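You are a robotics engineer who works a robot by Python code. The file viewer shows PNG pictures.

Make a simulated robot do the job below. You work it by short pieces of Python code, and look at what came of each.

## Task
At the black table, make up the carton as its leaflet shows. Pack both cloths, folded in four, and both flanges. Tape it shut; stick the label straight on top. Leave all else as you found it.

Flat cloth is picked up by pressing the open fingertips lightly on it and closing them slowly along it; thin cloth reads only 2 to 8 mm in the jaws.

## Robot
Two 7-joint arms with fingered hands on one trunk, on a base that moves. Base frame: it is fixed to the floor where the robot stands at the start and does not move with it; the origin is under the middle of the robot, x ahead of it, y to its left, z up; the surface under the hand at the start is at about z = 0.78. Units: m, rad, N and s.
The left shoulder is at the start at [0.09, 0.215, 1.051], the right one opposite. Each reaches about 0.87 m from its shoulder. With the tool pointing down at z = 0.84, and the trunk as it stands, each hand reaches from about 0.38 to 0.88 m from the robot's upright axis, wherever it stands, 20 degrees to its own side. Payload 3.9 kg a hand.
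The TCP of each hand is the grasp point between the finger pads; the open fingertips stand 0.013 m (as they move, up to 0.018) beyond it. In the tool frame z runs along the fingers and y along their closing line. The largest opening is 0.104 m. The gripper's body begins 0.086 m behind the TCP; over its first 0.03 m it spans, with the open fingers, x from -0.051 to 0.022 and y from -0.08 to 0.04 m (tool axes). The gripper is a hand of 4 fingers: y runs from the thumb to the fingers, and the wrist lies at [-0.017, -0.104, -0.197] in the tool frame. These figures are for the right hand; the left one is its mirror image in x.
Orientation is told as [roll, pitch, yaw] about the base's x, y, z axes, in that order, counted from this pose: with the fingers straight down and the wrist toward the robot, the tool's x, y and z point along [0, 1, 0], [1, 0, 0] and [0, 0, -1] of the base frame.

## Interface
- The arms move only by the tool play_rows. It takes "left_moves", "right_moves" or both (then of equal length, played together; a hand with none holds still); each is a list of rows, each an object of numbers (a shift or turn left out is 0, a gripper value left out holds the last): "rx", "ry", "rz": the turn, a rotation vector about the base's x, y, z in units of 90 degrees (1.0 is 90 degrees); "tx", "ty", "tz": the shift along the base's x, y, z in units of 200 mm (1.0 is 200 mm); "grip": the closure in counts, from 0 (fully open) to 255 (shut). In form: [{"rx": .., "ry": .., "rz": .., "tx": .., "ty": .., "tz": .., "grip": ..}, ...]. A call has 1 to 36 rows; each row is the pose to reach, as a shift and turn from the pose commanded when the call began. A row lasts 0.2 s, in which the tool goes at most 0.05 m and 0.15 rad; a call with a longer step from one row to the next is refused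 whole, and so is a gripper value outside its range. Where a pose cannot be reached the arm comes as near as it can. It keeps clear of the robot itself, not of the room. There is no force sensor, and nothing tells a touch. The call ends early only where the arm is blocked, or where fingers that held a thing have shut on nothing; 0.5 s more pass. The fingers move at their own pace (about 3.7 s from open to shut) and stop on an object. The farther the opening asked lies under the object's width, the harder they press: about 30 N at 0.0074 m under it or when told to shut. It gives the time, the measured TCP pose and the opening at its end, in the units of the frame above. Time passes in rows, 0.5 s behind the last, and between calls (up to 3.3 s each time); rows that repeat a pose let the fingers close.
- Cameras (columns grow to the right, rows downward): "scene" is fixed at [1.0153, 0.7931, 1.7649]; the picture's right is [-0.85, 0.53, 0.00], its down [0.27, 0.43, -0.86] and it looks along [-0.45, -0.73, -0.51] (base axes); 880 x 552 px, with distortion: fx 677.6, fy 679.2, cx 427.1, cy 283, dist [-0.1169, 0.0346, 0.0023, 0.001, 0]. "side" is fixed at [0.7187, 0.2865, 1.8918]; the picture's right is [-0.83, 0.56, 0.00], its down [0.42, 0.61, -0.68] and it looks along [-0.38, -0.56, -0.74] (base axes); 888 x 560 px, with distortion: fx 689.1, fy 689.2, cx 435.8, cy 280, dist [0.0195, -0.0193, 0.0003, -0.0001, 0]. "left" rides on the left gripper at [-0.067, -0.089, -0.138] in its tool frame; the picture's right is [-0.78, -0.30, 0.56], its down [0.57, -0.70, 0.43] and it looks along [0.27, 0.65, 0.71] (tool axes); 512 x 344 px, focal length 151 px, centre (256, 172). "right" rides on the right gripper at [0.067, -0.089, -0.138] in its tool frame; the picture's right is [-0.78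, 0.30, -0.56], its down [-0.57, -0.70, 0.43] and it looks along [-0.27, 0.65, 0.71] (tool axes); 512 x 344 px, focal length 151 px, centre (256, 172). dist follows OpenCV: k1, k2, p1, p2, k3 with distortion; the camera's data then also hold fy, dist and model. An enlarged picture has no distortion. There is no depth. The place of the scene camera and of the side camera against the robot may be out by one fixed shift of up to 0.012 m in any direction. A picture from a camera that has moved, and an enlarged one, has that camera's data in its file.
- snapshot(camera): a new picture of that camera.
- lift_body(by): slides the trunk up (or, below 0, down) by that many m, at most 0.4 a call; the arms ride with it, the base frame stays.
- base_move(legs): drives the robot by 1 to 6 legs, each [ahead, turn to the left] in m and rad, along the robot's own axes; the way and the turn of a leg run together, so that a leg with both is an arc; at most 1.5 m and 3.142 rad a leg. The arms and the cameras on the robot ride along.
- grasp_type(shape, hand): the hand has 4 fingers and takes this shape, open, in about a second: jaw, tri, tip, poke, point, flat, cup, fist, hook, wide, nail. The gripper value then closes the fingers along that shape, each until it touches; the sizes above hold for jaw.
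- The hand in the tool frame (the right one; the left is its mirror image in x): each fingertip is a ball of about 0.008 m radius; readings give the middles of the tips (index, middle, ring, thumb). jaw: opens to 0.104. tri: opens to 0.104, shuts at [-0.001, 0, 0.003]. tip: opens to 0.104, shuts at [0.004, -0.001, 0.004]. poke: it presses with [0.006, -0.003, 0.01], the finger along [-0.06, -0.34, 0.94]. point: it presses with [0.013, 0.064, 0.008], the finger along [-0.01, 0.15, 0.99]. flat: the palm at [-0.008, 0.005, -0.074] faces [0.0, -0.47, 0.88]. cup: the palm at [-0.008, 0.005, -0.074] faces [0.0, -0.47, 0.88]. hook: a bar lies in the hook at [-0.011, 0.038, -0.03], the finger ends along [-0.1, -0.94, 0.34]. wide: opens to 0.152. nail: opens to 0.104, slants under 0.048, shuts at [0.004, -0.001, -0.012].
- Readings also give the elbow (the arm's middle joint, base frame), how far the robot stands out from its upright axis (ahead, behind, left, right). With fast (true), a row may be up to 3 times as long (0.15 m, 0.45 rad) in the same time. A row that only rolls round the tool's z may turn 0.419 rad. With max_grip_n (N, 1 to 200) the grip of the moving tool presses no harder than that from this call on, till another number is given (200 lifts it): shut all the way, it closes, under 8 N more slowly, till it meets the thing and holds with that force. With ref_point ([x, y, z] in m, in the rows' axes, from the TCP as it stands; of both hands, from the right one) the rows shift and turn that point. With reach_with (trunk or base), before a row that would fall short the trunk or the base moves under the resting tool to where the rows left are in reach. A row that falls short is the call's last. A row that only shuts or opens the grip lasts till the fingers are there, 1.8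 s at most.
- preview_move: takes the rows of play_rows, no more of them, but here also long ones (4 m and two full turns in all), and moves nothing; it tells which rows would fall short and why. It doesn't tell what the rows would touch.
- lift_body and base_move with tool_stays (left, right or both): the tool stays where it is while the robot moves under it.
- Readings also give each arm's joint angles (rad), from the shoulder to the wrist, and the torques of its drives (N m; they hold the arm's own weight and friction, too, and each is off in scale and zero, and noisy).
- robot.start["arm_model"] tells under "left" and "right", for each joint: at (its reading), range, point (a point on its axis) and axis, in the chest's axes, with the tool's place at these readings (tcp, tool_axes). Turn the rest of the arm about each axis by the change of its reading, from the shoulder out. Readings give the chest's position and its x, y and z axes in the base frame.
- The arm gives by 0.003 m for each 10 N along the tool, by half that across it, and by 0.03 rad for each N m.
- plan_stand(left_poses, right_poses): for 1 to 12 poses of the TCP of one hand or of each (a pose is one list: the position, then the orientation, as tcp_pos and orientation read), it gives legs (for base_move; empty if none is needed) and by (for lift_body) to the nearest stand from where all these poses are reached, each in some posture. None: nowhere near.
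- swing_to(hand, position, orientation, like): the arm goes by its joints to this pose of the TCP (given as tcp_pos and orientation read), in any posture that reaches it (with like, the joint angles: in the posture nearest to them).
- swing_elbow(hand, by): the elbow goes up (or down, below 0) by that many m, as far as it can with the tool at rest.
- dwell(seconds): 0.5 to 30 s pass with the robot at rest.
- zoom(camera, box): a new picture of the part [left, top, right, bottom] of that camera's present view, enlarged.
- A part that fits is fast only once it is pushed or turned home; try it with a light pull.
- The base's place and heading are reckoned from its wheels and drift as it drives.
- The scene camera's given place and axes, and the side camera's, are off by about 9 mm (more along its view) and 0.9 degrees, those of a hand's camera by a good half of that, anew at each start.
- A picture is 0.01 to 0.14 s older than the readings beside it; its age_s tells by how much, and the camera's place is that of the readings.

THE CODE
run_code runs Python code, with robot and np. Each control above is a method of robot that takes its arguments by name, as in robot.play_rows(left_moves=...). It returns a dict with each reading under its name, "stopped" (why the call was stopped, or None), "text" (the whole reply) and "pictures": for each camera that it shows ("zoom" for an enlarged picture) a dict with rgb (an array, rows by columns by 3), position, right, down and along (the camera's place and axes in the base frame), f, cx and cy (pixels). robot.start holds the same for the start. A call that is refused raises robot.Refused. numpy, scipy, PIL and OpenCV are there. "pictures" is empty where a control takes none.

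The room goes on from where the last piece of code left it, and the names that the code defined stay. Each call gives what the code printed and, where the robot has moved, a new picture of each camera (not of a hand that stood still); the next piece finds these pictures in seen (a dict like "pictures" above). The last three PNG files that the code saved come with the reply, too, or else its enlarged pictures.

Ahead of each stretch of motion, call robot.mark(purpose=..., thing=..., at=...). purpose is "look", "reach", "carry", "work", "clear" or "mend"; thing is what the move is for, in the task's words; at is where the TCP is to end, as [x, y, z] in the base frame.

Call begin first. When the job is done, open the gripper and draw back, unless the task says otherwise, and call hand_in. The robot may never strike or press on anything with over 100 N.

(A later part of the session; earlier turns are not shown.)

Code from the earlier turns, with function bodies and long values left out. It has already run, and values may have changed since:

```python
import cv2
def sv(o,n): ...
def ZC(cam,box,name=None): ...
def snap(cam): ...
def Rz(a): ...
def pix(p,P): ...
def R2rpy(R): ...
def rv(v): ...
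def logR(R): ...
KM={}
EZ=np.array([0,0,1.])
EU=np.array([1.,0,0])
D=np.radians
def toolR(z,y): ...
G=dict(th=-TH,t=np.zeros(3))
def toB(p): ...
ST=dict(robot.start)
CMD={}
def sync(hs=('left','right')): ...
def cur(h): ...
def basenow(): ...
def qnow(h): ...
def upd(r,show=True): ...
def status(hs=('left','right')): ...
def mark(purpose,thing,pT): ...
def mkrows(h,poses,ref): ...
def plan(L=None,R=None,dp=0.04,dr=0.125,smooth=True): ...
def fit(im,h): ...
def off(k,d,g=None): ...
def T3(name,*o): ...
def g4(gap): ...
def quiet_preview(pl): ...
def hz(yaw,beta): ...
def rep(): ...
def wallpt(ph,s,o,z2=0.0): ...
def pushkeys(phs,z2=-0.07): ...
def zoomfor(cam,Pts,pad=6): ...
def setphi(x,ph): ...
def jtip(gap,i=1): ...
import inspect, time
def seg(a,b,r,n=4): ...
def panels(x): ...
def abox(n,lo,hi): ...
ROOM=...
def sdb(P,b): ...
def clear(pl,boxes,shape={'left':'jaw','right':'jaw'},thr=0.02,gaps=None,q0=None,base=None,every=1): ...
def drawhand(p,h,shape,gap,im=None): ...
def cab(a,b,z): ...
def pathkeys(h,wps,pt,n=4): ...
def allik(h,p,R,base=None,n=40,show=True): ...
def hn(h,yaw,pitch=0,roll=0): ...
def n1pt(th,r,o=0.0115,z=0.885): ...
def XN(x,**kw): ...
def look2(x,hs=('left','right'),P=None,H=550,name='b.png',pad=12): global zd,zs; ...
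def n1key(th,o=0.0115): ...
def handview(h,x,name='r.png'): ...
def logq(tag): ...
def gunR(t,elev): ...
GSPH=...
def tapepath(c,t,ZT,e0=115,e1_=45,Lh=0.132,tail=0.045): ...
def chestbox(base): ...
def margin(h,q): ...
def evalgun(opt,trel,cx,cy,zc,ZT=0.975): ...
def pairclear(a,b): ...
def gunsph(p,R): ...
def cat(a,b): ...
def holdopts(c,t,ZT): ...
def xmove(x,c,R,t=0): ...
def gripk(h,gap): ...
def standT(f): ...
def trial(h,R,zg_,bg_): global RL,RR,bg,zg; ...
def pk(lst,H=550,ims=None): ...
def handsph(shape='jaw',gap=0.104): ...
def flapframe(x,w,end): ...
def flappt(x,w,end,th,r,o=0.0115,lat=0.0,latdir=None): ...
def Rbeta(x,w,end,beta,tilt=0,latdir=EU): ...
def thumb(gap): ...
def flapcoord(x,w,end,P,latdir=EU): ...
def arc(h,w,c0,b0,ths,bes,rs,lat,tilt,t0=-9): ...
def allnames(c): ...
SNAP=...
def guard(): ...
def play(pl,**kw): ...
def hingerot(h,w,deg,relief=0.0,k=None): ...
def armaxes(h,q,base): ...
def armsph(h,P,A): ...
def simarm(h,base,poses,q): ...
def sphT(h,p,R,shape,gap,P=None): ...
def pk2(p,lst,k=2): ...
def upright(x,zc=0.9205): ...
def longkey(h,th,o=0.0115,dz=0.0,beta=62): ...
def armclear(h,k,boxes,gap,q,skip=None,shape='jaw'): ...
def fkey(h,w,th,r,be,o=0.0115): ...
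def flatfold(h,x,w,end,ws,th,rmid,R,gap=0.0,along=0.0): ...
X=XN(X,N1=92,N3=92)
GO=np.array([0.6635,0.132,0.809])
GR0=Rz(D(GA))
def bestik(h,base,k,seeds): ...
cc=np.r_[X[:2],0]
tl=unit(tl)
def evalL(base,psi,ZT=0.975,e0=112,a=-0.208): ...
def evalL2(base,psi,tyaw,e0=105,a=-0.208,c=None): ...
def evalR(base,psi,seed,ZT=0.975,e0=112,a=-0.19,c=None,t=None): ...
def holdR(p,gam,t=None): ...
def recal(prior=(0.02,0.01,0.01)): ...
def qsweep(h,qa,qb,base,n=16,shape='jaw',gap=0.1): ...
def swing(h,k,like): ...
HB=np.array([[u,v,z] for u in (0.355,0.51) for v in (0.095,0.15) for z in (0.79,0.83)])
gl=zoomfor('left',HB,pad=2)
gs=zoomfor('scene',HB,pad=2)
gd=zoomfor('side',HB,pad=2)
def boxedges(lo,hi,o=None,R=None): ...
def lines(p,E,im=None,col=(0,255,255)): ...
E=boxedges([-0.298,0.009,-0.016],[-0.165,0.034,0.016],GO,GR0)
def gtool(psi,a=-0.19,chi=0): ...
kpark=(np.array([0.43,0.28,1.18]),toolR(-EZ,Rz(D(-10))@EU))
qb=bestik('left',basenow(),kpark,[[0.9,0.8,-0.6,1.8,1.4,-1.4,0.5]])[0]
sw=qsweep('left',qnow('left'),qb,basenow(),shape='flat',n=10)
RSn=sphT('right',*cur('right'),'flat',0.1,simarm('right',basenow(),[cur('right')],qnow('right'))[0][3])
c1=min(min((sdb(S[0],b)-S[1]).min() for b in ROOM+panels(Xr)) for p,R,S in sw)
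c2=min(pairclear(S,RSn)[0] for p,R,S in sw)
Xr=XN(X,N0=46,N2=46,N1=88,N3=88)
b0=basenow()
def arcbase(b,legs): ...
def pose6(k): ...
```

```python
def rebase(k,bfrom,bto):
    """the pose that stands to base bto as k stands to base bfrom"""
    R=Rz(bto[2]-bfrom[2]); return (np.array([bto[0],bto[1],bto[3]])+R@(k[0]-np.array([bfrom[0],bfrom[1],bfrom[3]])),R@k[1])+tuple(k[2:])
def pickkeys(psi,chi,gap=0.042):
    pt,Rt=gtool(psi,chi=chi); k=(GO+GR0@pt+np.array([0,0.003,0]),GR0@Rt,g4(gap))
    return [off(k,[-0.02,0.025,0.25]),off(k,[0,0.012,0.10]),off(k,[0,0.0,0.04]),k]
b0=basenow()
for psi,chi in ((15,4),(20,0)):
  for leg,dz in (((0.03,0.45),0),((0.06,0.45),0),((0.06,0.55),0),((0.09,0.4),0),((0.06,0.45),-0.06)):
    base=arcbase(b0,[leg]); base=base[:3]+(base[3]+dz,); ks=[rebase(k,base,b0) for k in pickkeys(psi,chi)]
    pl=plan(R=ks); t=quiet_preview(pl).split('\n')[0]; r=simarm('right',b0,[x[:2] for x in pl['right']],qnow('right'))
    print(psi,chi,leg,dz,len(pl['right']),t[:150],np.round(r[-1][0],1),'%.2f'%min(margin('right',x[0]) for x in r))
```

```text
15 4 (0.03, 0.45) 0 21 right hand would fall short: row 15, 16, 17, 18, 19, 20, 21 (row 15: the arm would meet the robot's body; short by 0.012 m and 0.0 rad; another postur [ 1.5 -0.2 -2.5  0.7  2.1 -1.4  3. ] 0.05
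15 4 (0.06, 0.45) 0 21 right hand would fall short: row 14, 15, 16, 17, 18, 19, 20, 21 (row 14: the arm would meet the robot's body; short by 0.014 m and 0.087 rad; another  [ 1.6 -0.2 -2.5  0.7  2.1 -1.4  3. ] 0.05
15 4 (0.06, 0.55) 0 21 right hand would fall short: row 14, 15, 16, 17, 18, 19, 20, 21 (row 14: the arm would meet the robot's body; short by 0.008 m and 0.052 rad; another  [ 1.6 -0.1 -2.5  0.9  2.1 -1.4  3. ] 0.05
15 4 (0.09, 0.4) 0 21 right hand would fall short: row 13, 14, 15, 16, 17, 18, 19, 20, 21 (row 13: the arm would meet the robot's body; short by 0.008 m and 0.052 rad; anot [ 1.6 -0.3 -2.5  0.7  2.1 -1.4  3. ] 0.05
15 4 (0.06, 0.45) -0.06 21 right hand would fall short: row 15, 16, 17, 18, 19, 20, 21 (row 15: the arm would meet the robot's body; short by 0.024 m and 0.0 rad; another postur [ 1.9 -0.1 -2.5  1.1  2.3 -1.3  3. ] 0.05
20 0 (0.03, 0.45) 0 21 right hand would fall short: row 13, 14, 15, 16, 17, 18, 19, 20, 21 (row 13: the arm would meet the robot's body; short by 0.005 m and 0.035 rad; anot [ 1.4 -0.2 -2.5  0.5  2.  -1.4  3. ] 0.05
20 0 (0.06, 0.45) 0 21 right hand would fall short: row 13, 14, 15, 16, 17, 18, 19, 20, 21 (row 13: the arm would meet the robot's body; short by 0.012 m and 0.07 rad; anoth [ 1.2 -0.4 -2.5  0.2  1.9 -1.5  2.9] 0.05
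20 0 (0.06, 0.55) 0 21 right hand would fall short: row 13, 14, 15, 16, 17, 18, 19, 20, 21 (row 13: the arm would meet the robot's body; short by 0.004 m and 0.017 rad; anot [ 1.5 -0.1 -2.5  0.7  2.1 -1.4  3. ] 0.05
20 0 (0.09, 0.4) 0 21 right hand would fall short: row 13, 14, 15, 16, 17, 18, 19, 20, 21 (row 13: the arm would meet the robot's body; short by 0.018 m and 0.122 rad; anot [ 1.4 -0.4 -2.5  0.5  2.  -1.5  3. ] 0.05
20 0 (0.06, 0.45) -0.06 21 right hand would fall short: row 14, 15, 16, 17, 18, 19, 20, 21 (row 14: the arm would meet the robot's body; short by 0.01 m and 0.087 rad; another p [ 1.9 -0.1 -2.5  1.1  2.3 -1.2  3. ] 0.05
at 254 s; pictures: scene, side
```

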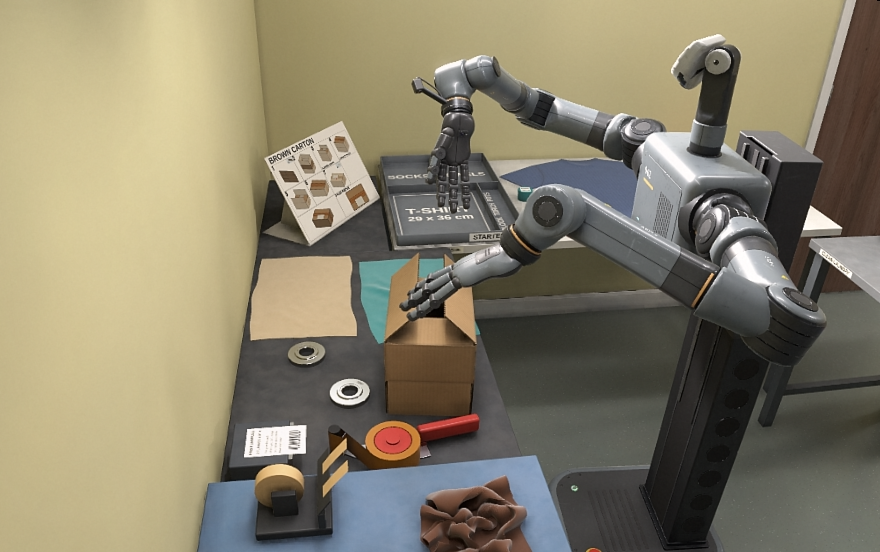

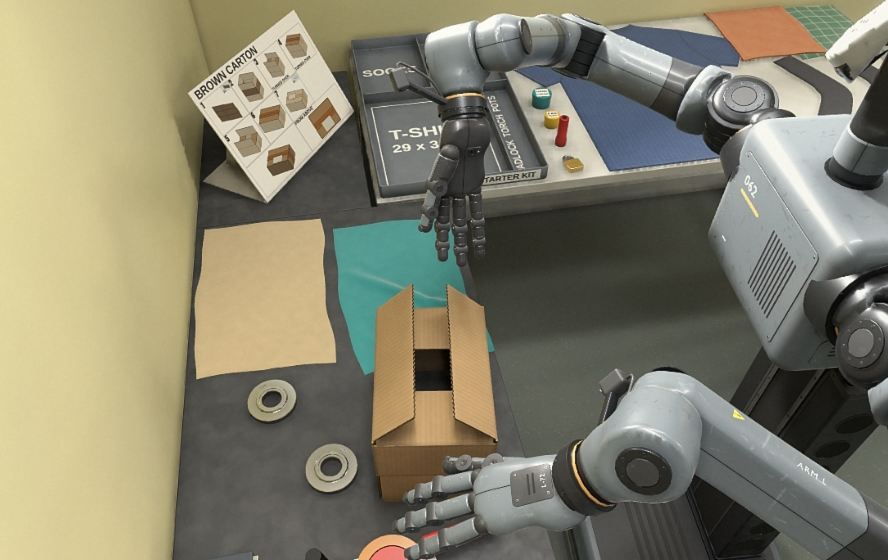

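```python
t0=time.time()
for bx in (-0.14,-0.08):
  for by in (0.0,0.08,0.16):
    s='%.2f %.2f: '%(bx,by)
    for hd in (10,25,40,55):
      for psi,chi in ((15,3),):
        for zc in (1.17,1.25):
            base=(bx,by,D(hd),zc); ks=[rebase(k,base,b0) for k in pickkeys(psi,chi)]
            pl=plan(R=ks,dp=0.06,dr=0.2); t=quiet_preview(pl).split('\n')[0]
            s+=' [%d %.2f %s]'%(hd,zc,'OK' if t.startswith('every') else ('body' if 'body' in t else t[t.find('(')+8:t.find('(')+18]))
    print(s)
print(time.time()-t0)
ps=snap('scene'); pd=snap('side'); pl_=snap('left')
a=ZC('scene',[500,380,880,552]); b=ZC('left',[330,180,512,344]); sv(np.hstack([fit(a['rgb'],500),fit(b['rgb'],500)]),'a.png')
print(ST['stands out']); T3('led',(ps,574,489),(pd,603,480))
```

```text
-0.14 0.00:  [10 1.17 OK] [10 1.25 body] [25 1.17  joint 3, ] [25 1.25 joint 6, 7] [40 1.17  joint 3, ] [40 1.25  joint 3, ] [55 1.17 joint 3, 7] [55 1.25 joint 3, 7]
-0.14 0.08:  [10 1.17 OK] [10 1.25 OK] [25 1.17  joint 3, ] [25 1.25  joint 3, ] [40 1.17  joint 3, ] [40 1.25 joint 3, 7] [55 1.17 joint 3, 7] [55 1.25 joint 3, 7]
-0.14 0.16:  [10 1.17 OK] [10 1.25 OK] [25 1.17  joint 3, ] [25 1.25 joint 3, 7] [40 1.17  joint 3, ] [40 1.25 joint 3, 7] [55 1.17  joint 2, ] [55 1.25  joint 2, ]
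-0.08 0.00:  [10 1.17 body] [10 1.25 body] [25 1.17 body] [25 1.25 body] [40 1.17  joint 3, ] [40 1.25  joint 3, ] [55 1.17 joint 3, 7] [55 1.25 joint 3, 7]
-0.08 0.08:  [10 1.17 body] [10 1.25 body] [25 1.17 body] [25 1.25 body] [40 1.17 joint 3, 7] [40 1.25 joint 3, 7] [55 1.17 joint 3, 7] [55 1.25 joint 3, 7]
-0.08 0.16:  [10 1.17 body] [10 1.25 joint 6, 7] [25 1.17  joint 3, ] [25 1.25 joint 3, 7] [40 1.17 joint 3, 7] [40 1.25 joint 3, 7] [55 1.17 joint 2, 4] [55 1.25 joint 2, 4]
13.790991306304932
[0.66, 0.24, 0.58, 0.49]
led [-0.0045 -0.1542  0.249 ] [0.3 0.3]
at 254 s; pictures: scene, side, a.png
```

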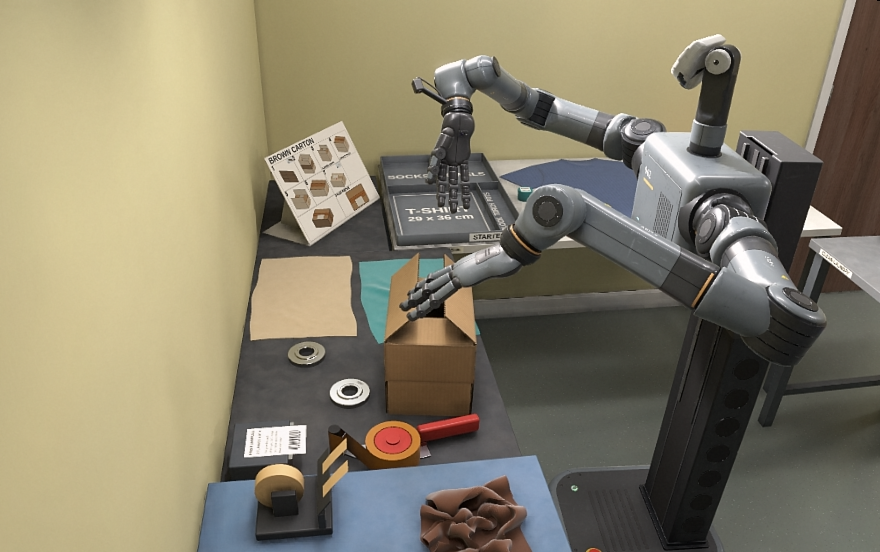

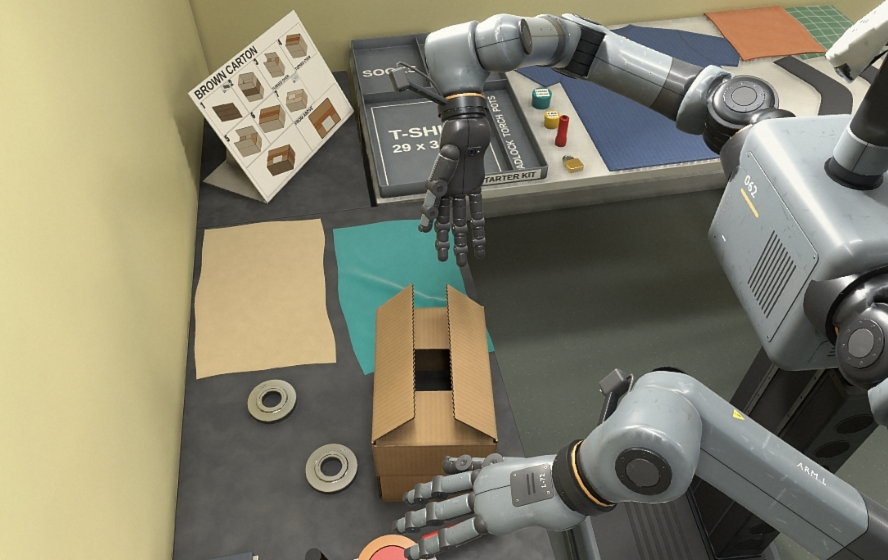

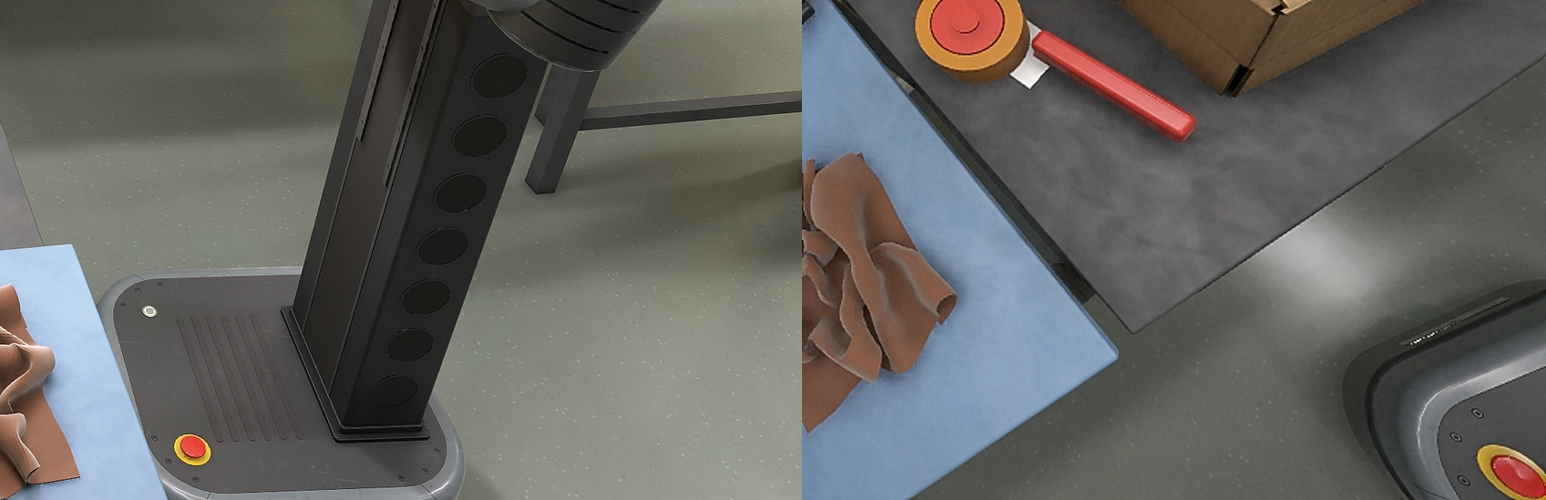

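```python
t0=time.time()
def tag(t): return 'OK' if t.startswith('every') else ('body' if 'body' in t else t[t.find('(')+8:t.find('(')+18].strip())
for psi,chi in ((15,3),(22,3)):
  for hd in (0,5,10,15,20):
    s='psi %d hd %d: '%(psi,hd)
    for d in (0.0,):
        for zc in (1.09,1.13,1.17,1.21):
            base=(b0[0],b0[1],D(hd),zc); ks=[rebase(k,base,b0) for k in pickkeys(psi,chi)]
            pl=plan(R=ks); t=quiet_preview(pl).split('\n')[0]; r=simarm('right',b0,[x[:2] for x in pl['right']],qnow('right'))
            s+=' [%.2f %s q4 %.2f e%.3f]'%(zc,tag(t),r[-1][0][3],r[-1][1])
    print(s)
print(time.time()-t0)
```

```text
psi 15 hd 0:  [1.09 body q4 0.50 e0.012] [1.13 body q4 0.52 e0.018] [1.17 body q4 0.52 e0.026] [1.21 body q4 0.49 e0.040]
psi 15 hd 5:  [1.09 body q4 0.54 e0.000] [1.13 body q4 0.41 e0.004] [1.17 body q4 0.42 e0.012] [1.21 body q4 0.43 e0.020]
psi 15 hd 10:  [1.09 OK q4 0.88 e0.000] [1.13 OK q4 0.76 e0.000] [1.17 OK q4 0.49 e0.000] [1.21 body q4 0.28 e0.017]
psi 15 hd 15:  [1.09 OK q4 1.06 e0.000] [1.13 OK q4 0.97 e0.000] [1.17 OK q4 0.85 e0.000] [1.21 OK q4 0.64 e0.000]
psi 15 hd 20:  [1.09 OK q4 1.19 e0.000] [1.13 OK q4 1.11 e0.000] [1.17 OK q4 1.00 e0.001] [1.21 OK q4 0.86 e0.001]
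psi 22 hd 0:  [1.09 body q4 0.55 e0.003] [1.13 the arm w q4 0.56 e0.009] [1.17 body q4 0.56 e0.017] [1.21 body q4 0.52 e0.033]
psi 22 hd 5:  [1.09 body q4 0.83 e0.000] [1.13 body q4 0.67 e0.000] [1.17 body q4 0.46 e0.003] [1.21 body q4 0.46 e0.013]
psi 22 hd 10:  [1.09 OK q4 0.98 e0.000] [1.13 OK q4 0.87 e0.000] [1.17 OK q4 0.72 e0.001] [1.21 body q4 0.41 e0.000]
psi 22 hd 15:  [1.09 body q4 1.09 e0.004] [1.13 body q4 0.95 e0.008] [1.17 body q4 0.78 e0.010] [1.21 joint 6, q4 0.59 e0.008]
psi 22 hd 20:  [1.09 body q4 1.17 e0.010] [1.13 body q4 1.04 e0.015] [1.17 body q4 0.86 e0.019] [1.21 joint 6, q4 0.63 e0.019]
18.58537220954895
at 254 s; pictures: scene, side
```

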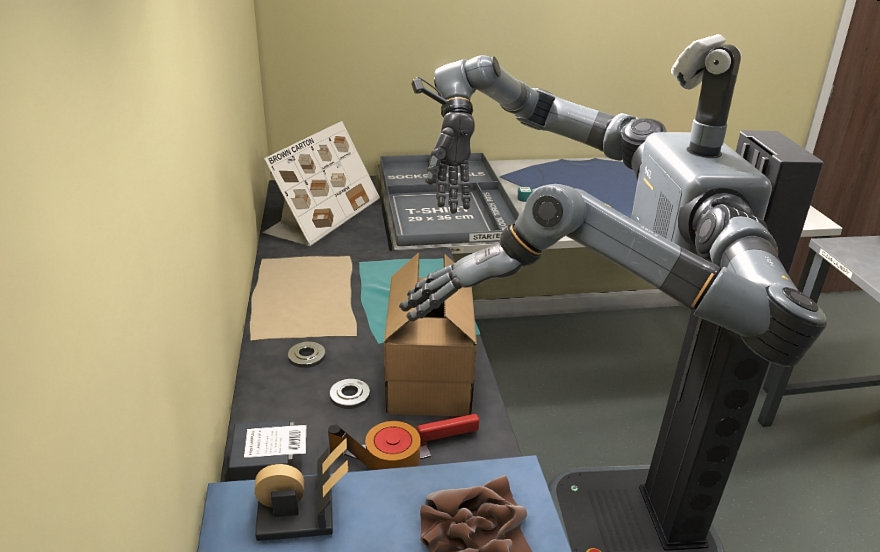

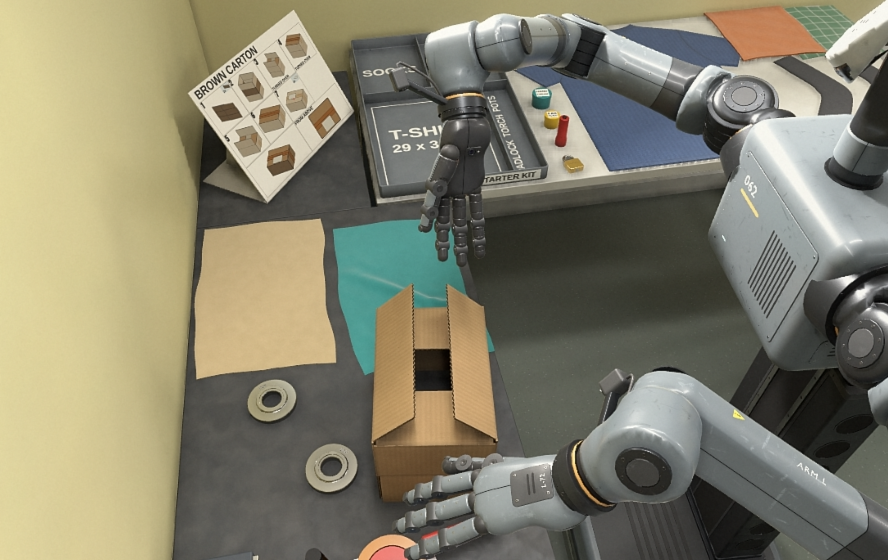

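```python
def halfturn(Ra,Rb,sign,fr):
    w=logR(Rb@Ra.T); a=np.linalg.norm(w); ax=w/a
    if (ax@Ra@np.array([0,0.6,0.8]))*sign<0: ax=-ax; a=2*np.pi-a
    return [rv(ax*a*f)@Ra for f in fr],np.degrees(a)
PSI,CHI=14,3
pt,Rt=gtool(PSI,chi=CHI); kp=pickkeys(PSI,CHI)
for hd,zc in ((18,1.25),(22,1.25),(18,1.21)):
    base=(b0[0],b0[1],D(hd),zc); ks=[rebase(k,base,b0) for k in kp]
    ks+=[rebase(off(kp[-1],d),base,b0) for d in ([0,0.01,0.08],[-0.01,0.03,0.22],[-0.03,0.03,0.32])]
    pl=plan(R=ks); print(hd,zc,tag(quiet_preview(pl).split('\n')[0]))
    btape=arcbase(base,[(-0.04,D(-8-hd))]); gp=tapepath(cc,tl,0.975,e0=112); kst=(gp[0][0]-tl*0.03+gp[0][1]@pt,gp[0][1]@Rt); kst=rebase(kst,btape,b0)
    for sign in (1,-1):
        fr=np.linspace(0,1,9)[1:]; Rs,a=halfturn(ks[-1][1],kst[1],sign,fr)
        k2=[(ks[-1][0]+(kst[0]-ks[-1][0])*f+EZ*0.14*np.sin(np.pi*f),R) for f,R in zip(fr,Rs)]
        pl=plan(R=ks+k2,dp=0.08,dr=0.25); r=simarm('right',b0,[x[:2] for x in pl['right']],qnow('right'))
        print('   sign',sign,'%.0f'%a,tag(quiet_preview(pl).split('\n')[0]),np.round(r[-1][0],1),'%.3f'%max(x[1] for x in r))
```

```text
18 1.25 OK
   sign 1 189 joint 5, [-0.   0.8 -0.1  1.9  2.8 -0.3  3. ] 0.080
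   sign -1 171 joint 5, [ 1.6  1.5 -2.2  1.7 -1.8 -0.8  2.4] 0.000
22 1.25 OK
   sign 1 186 joint 5, [-0.   0.8 -0.1  1.9  2.8 -0.3  3. ] 0.082
   sign -1 174 joint 5, [ 1.6  1.5 -2.2  1.7 -1.8 -0.8  2.4] 0.001
18 1.21 OK
   sign 1 189 joint 5, [ 1.   0.8 -1.   0.1  2.8 -2.   3. ] 0.249
   sign -1 171 joint 5, [ 1.7  1.6 -2.1  1.8 -1.9 -0.7  2.5] 0.000
at 254 s; pictures: scene, side
```

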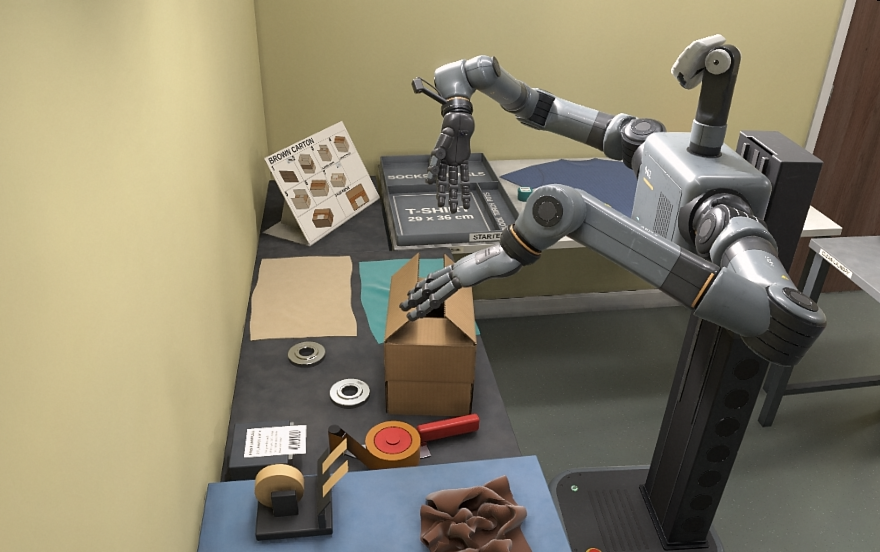

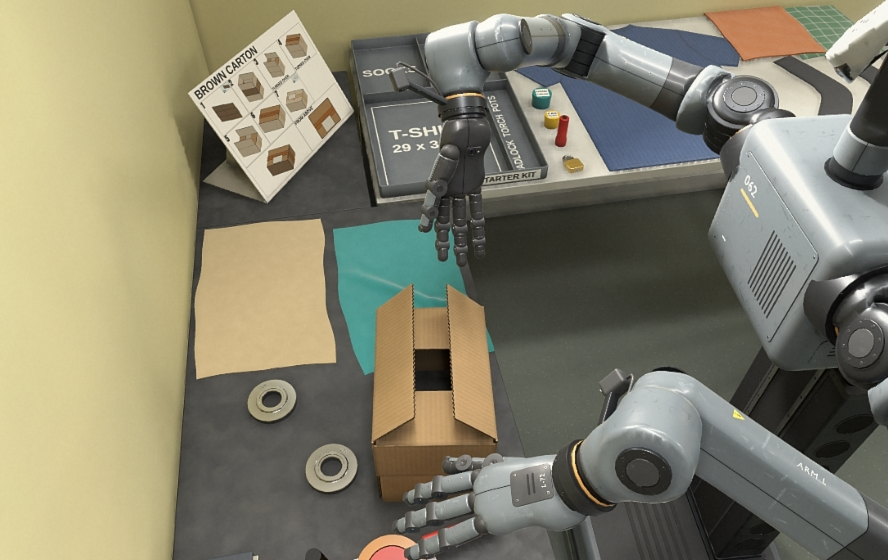

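```python
import inspect, time
ps=snap('scene'); pd=snap('side')
from PIL import Image
Image.fromarray(np.asarray(ps['rgb']).astype('uint8')).resize((1320,828)).save('a.png')
Image.fromarray(np.asarray(pd['rgb']).astype('uint8')).resize((1332,840)).save('b.png')
status()
```

```text
t 254.1 base [-0.144 -0.018 -0.091  1.251]
left tcp [0.4304 0.2806 1.1795] err [0. 0. 0.] mm [0. 0. 0.] gap 0.0959 q [ 0.34  1.57 -0.01  2.12  1.39 -1.28  0.59] tau [10.26, 10.09, 8.4, 2.27, -1.46, 1.16, -0.14]
right tcp [ 0.3939 -0.0647  1.2997] err [-0.1 -0.   0.5] mm [ 0. -0.  0.] gap 0.0 q [ 1.3   1.1  -0.7   1.82  2.18 -1.3   2.41] tau [16.52, 4.39, 10.22, -0.59, -0.37, 0.7, -0.12]
at 254 s; pictures: a.png, b.png
```

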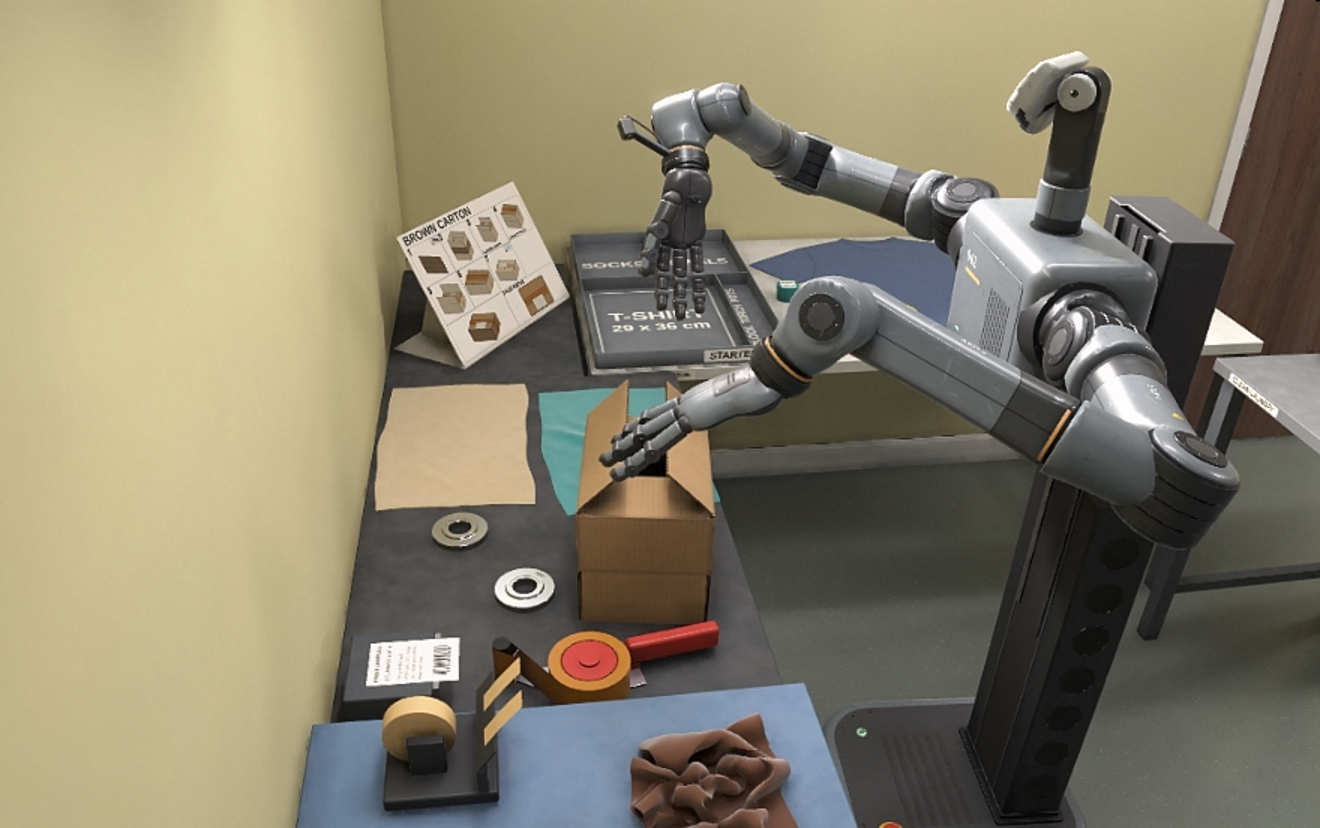

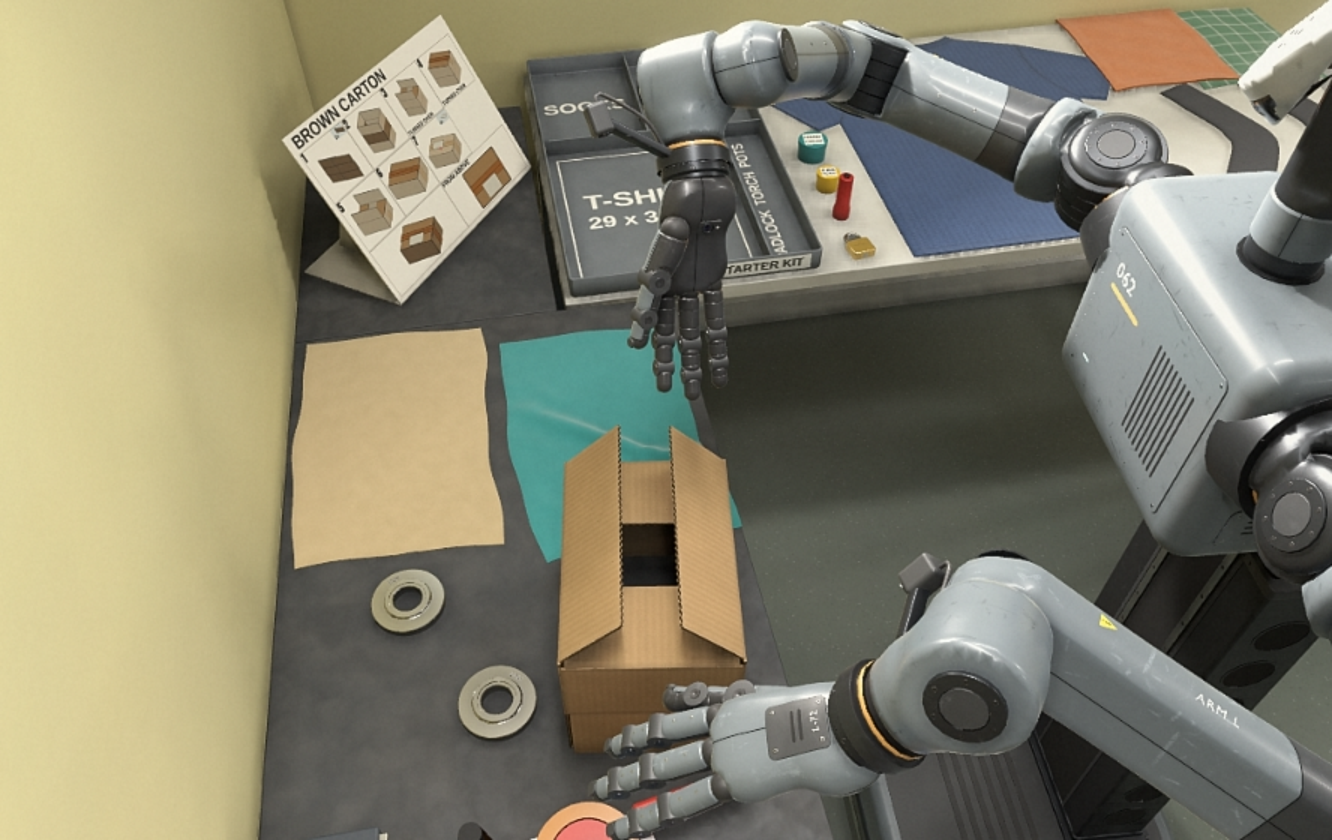

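```python
z1=ZC('scene',[315,400,490,480]); sv(np.asarray(z1['rgb']).astype('uint8'),'a.png')
z2=ZC('side',[180,5,360,210]); sv(np.asarray(z2['rgb']).astype('uint8'),'b.png')
p=snap('left'); sv(cv2.resize(np.asarray(p['rgb']).astype('uint8'),None,fx=2,fy=2,interpolation=cv2.INTER_CUBIC),'c.png')
print(KM['right']['lim'].T); print(KM['left']['lim'].T); print(GSPH)
```

```text
[[-1.1519 -0.4014 -2.5656  0.0349 -2.8623 -2.0071 -3.002 ]
 [ 2.9671  2.5656  2.5656  2.5133  2.8623  2.0071  3.002 ]]
[[-1.1519 -0.4014 -2.5656  0.0349 -2.8623 -2.0071 -3.002 ]
 [ 2.9671  2.5656  2.5656  2.5133  2.8623  2.0071  3.002 ]]
[[-0.17    0.026   0.      0.017 ]
 [-0.194   0.026   0.      0.017 ]
 [-0.218   0.026   0.      0.017 ]
 [-0.242   0.026   0.      0.017 ]
 [-0.266   0.026   0.      0.017 ]
 [-0.29    0.026   0.      0.017 ]
 [-0.1057  0.058   0.      0.055 ]
 [ 0.      0.      0.015   0.015 ]
 [ 0.      0.     -0.015   0.015 ]
 [-0.04    0.02    0.      0.03  ]
 [-0.17    0.06   -0.025   0.012 ]]
at 254 s; pictures: a.png, b.png, c.png
```

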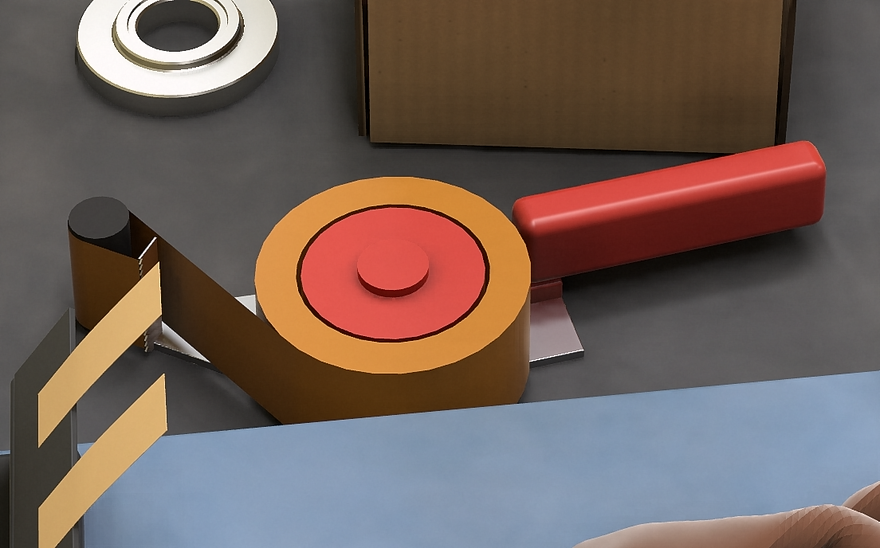

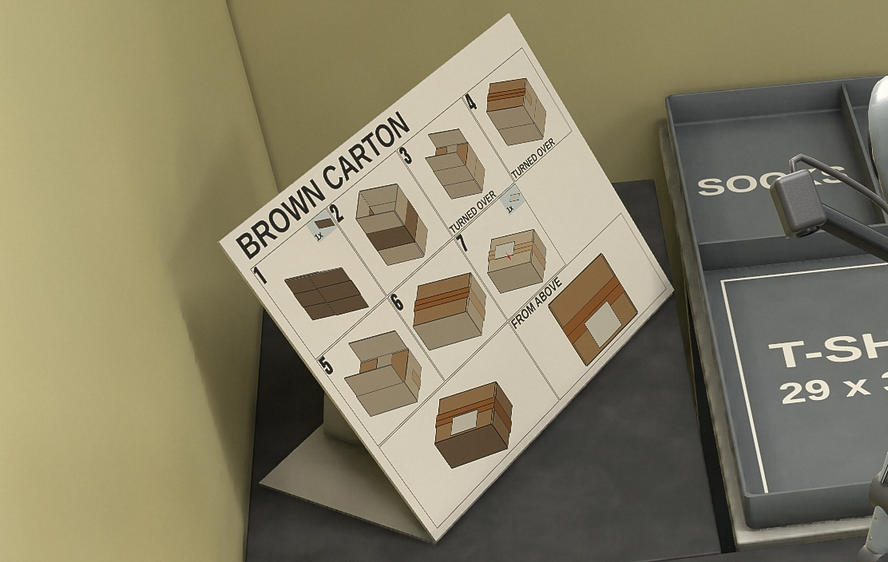

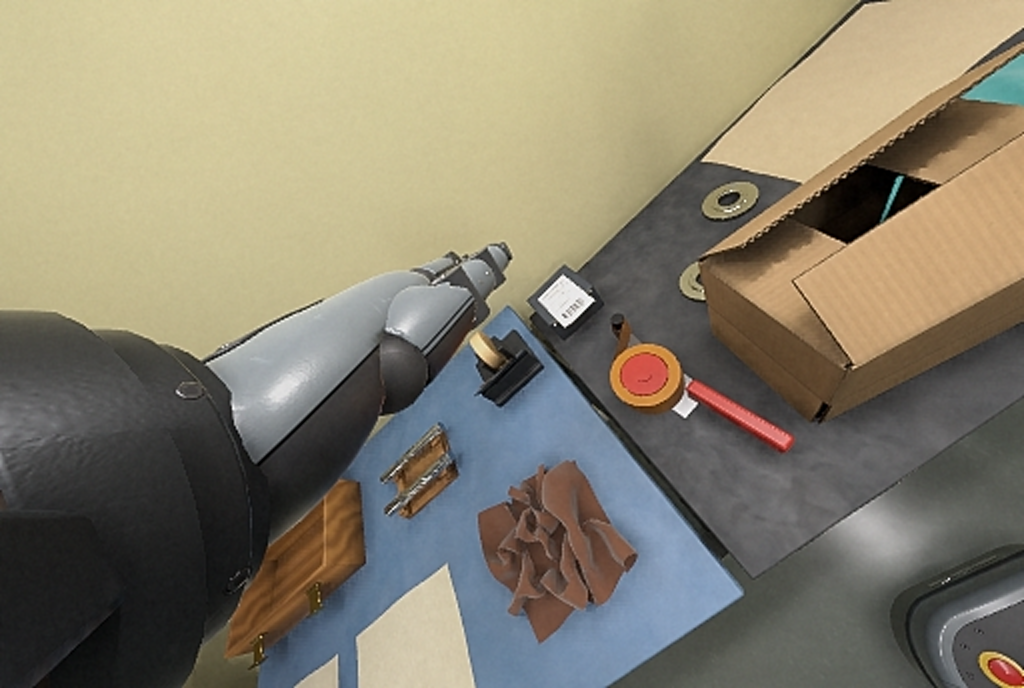

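```python
b0=basenow(); bP=arcbase(b0,[(0,D(25))]); bT=(-0.18,0.0,D(-8),1.25)
ks=pickkeys(PSI,CHI)
print('pick'); 
for k in (ks[0],ks[-1]): 
    print(k[0]); allik('right',k[0],k[1],bP,n=30)
pt,Rt=gtool(PSI,chi=CHI); gp=tapepath(cc,tl,0.975,e0=112); tp=[(p+R@pt,R@Rt) for p,R in gp]
for i in (0,4,8): print('tape',i,tp[i][0]); allik('right',*tp[i],bT,n=30)
lift=off(ks[-1],[0,0,0.34]); lT=rebase(lift,bP,bT); print('lift',lT[0]); allik('right',lT[0],lT[1],bT,n=30);
```

```text
pick
[0.4517 0.1601 1.059 ]
  m 0.34 [ 2.01  0.2  -2.22  0.84 -1.14  1.67 -0.54] elbow [ 0.24 -0.02  1.36]
  m 0.08 [ 2.12  0.16 -2.21  1.22  2.11 -1.56  2.93] elbow [ 0.21 -0.01  1.39]
[0.4717 0.1351 0.809 ]
  m 0.24 [ 1.06 -0.16 -1.16  0.4   0.48 -1.67  2.72] elbow [ 0.18 -0.01  1.11]
  m 0.17 [ 0.99 -0.23  0.05  0.49  2.41  1.67 -0.85] elbow [ 0.19 -0.02  1.11]
  m 0.07 [ 1.41 -0.34  2.28  0.33  0.4   1.35 -0.75] elbow [0.2  0.01 1.17]
tape 0 [ 0.4093 -0.3067  1.0964]
  m 0.77 [ 0.06  0.64 -0.05  1.74 -1.06  0.57  0.65] elbow [-0.12 -0.41  1.02]
  m 0.61 [ 0.08  1.04 -0.37  1.9  -0.09  0.26 -0.06] elbow [-0.13 -0.48  1.1 ]
  m 0.54 [ 1.23  1.57 -1.65  1.78 -1.99 -0.64  2.46] elbow [-0.05 -0.51  1.3 ]
  m 0.45 [ 0.09  1.14 -0.15  2.06  2.28 -0.21 -2.23] elbow [-0.13 -0.49  1.13]
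  m 0.41 [ 0.22  1.35 -0.56  2.1   1.14  0.25 -1.06] elbow [-0.12 -0.51  1.18]
  m 0.41 [ 0.15  0.02  0.33  2.1   1.23 -1.12 -1.97] elbow [-0.07 -0.25  0.97]
tape 4 [ 0.446  -0.0577  1.1784]
  m 0.49 [ 1.18  0.94 -0.91  1.9  -2.37  0.72  2.33] elbow [ 0.09 -0.43  1.23]
  m 0.49 [ 1.98  1.02 -2.08  2.01 -0.16 -0.49  0.69] elbow [ 0.08 -0.39  1.41]
  m 0.46 [ 0.58  0.18 -0.52  2.05  0.26 -1.15 -1.29] elbow [ 0.04 -0.27  1.02]
  m 0.42 [ 1.17  0.95 -1.2   2.09  0.29 -0.74 -0.33] elbow [ 0.08 -0.43  1.23]
  m 0.15 [ 2.15  0.95 -1.92  1.96 -2.72  0.47 -2.85] elbow [ 0.07 -0.36  1.45]
tape 8 [0.4821 0.1873 1.0827]
  m 0.37 [ 1.81 -0.03 -1.74  1.16  0.83 -0.91 -0.49] elbow [ 0.15 -0.13  1.29]
  m 0.33 [ 1.68 -0.07 -1.31  0.85 -2.35  0.96  2.11] elbow [ 0.15 -0.13  1.27]
lift [ 0.4361 -0.1514  1.1482]
  m 0.26 [ 2.13  0.34 -2.2   0.88 -1.15  1.75 -0.66] elbow [ 0.14 -0.21  1.41]
  m 0.11 [ 2.08  0.41 -1.93  1.28  1.87 -1.81  2.89] elbow [ 0.14 -0.23  1.41]
at 254 s; pictures: none, as the robot has not moved
```

```python
def vprev(h,ks,b=None):
    ks=[(k[0],k[1],k[2] if len(k)>2 else 0) for k in ks]
    return robot.preview_move(**{h+'_moves':mkrows(h,ks,CMD[h])})
def qpath(h,qs,base,n=5):
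    out=[]
    for a,b in zip(qs[:-1],qs[1:]): out+=[(s[0],s[1]) for s in qsweep(h,np.array(a,float),np.array(b,float),base,n+1)[1:]]
    return out
for leg in [(0,25),(0.05,25),(0.08,30)]:
    bP=arcbase(b0,[(leg[0],D(leg[1]))])
    ks=pickkeys(PSI,CHI); chain=[rebase(k,bP,b0) for k in ks+[off(ks[-1],[0,0,0.1]),off(ks[-1],[0,0,0.34])]]
    r=vprev('right',chain); print(leg,np.round(bP,3),r['text'])
    res=simarm('right',b0,[k[:2] for k in chain],qnow('right'))
    for x in res: print('   ',np.round(x[0],2),'%.4f'%x[1])
print(r.keys())
```

```text
(0, 25) [-0.144 -0.018  0.345  1.251] every row is in reach
right fingertips at the last pose, as now bent (base frame): [[0.328, -0.4, 1.182], [0.302, -0.391, 1.171], [0.284, -0.368, 1.17], [0.369, -0.38, 1.208]]
    [ 1.71  0.3  -1.62  1.17  1.5  -1.96  2.95] 0.0099
    [ 1.33  0.18 -1.52  0.99  1.08 -1.86  2.95] 0.0001
    [ 1.24  0.11 -1.58  0.85  1.03 -1.75  2.93] 0.0001
    [ 1.18 -0.04 -1.62  0.58  1.01 -1.64  2.86] 0.0000
    [ 1.28  0.23 -1.46  1.06  1.   -1.9   2.95] 0.0001
    [ 1.93  0.46 -1.71  1.29  1.68 -1.95  2.92] 0.0001
(0.05, 25) [-0.095 -0.012  0.345  1.251] right hand would fall short: row 1, 2, 3, 4, 5, 6 (row 1: the arm would meet the robot's body; short by 0.006 m and 0.035 rad; another posture of the arm reaches the last pose; with reach_with the robot looks for a place from which the rows are in reach)
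right fingertips at the last pose, as now bent (base frame): [[0.291, -0.368, 1.182], [0.264, -0.359, 1.171], [0.247, -0.335, 1.17], [0.331, -0.347, 1.208]]
    [ 2.34  0.07 -2.33  1.4   2.37 -1.41  2.95] 0.0001
    [ 2.01 -0.13 -2.52  1.16  2.35 -1.27  2.95] 0.0052
    [ 1.78 -0.14 -2.52  0.98  2.22 -1.3   2.95] 0.0123
    [ 1.58 -0.19 -2.52  0.78  2.11 -1.35  2.95] 0.0138
    [ 2.02 -0.1  -2.52  1.21  2.34 -1.24  2.95] 0.0067
    [ 2.47  0.21 -2.35  1.44  2.39 -1.49  2.82] 0.0001
(0.08, 30) [-0.066 -0.004  0.432  1.251] right hand would fall short: row 1, 2, 3, 4, 5, 6 (row 1: the arm would meet the robot's body; short by 0.015 m and 0.105 rad; another posture of the arm reaches the last pose; with reach_with the robot looks for a place from which the rows are in reach)
right fingertips at the last pose, as now bent (base frame): [[0.231, -0.385, 1.182], [0.205, -0.374, 1.171], [0.19, -0.349, 1.17], [0.273, -0.369, 1.208]]
    [ 2.49  0.06 -2.45  1.59  2.55 -1.28  2.95] 0.0001
    [ 2.08 -0.02 -2.52  1.34  2.41 -1.22  2.95] 0.0151
    [ 1.85 -0.03 -2.52  1.17  2.29 -1.25  2.95] 0.0238
    [ 1.66 -0.09 -2.52  0.96  2.2  -1.31  2.95] 0.0288
    [ 2.09  0.   -2.52  1.39  2.39 -1.2   2.95] 0.0167
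    [ 2.58  0.29 -2.41  1.65  2.45 -1.43  2.89] 0.0001
dict_keys(['stopped', 'text', 'right hand would fall short', 'right fingertips at the last pose, as now bent (base frame)', 'pictures'])
at 254 s; pictures: scene, side
```

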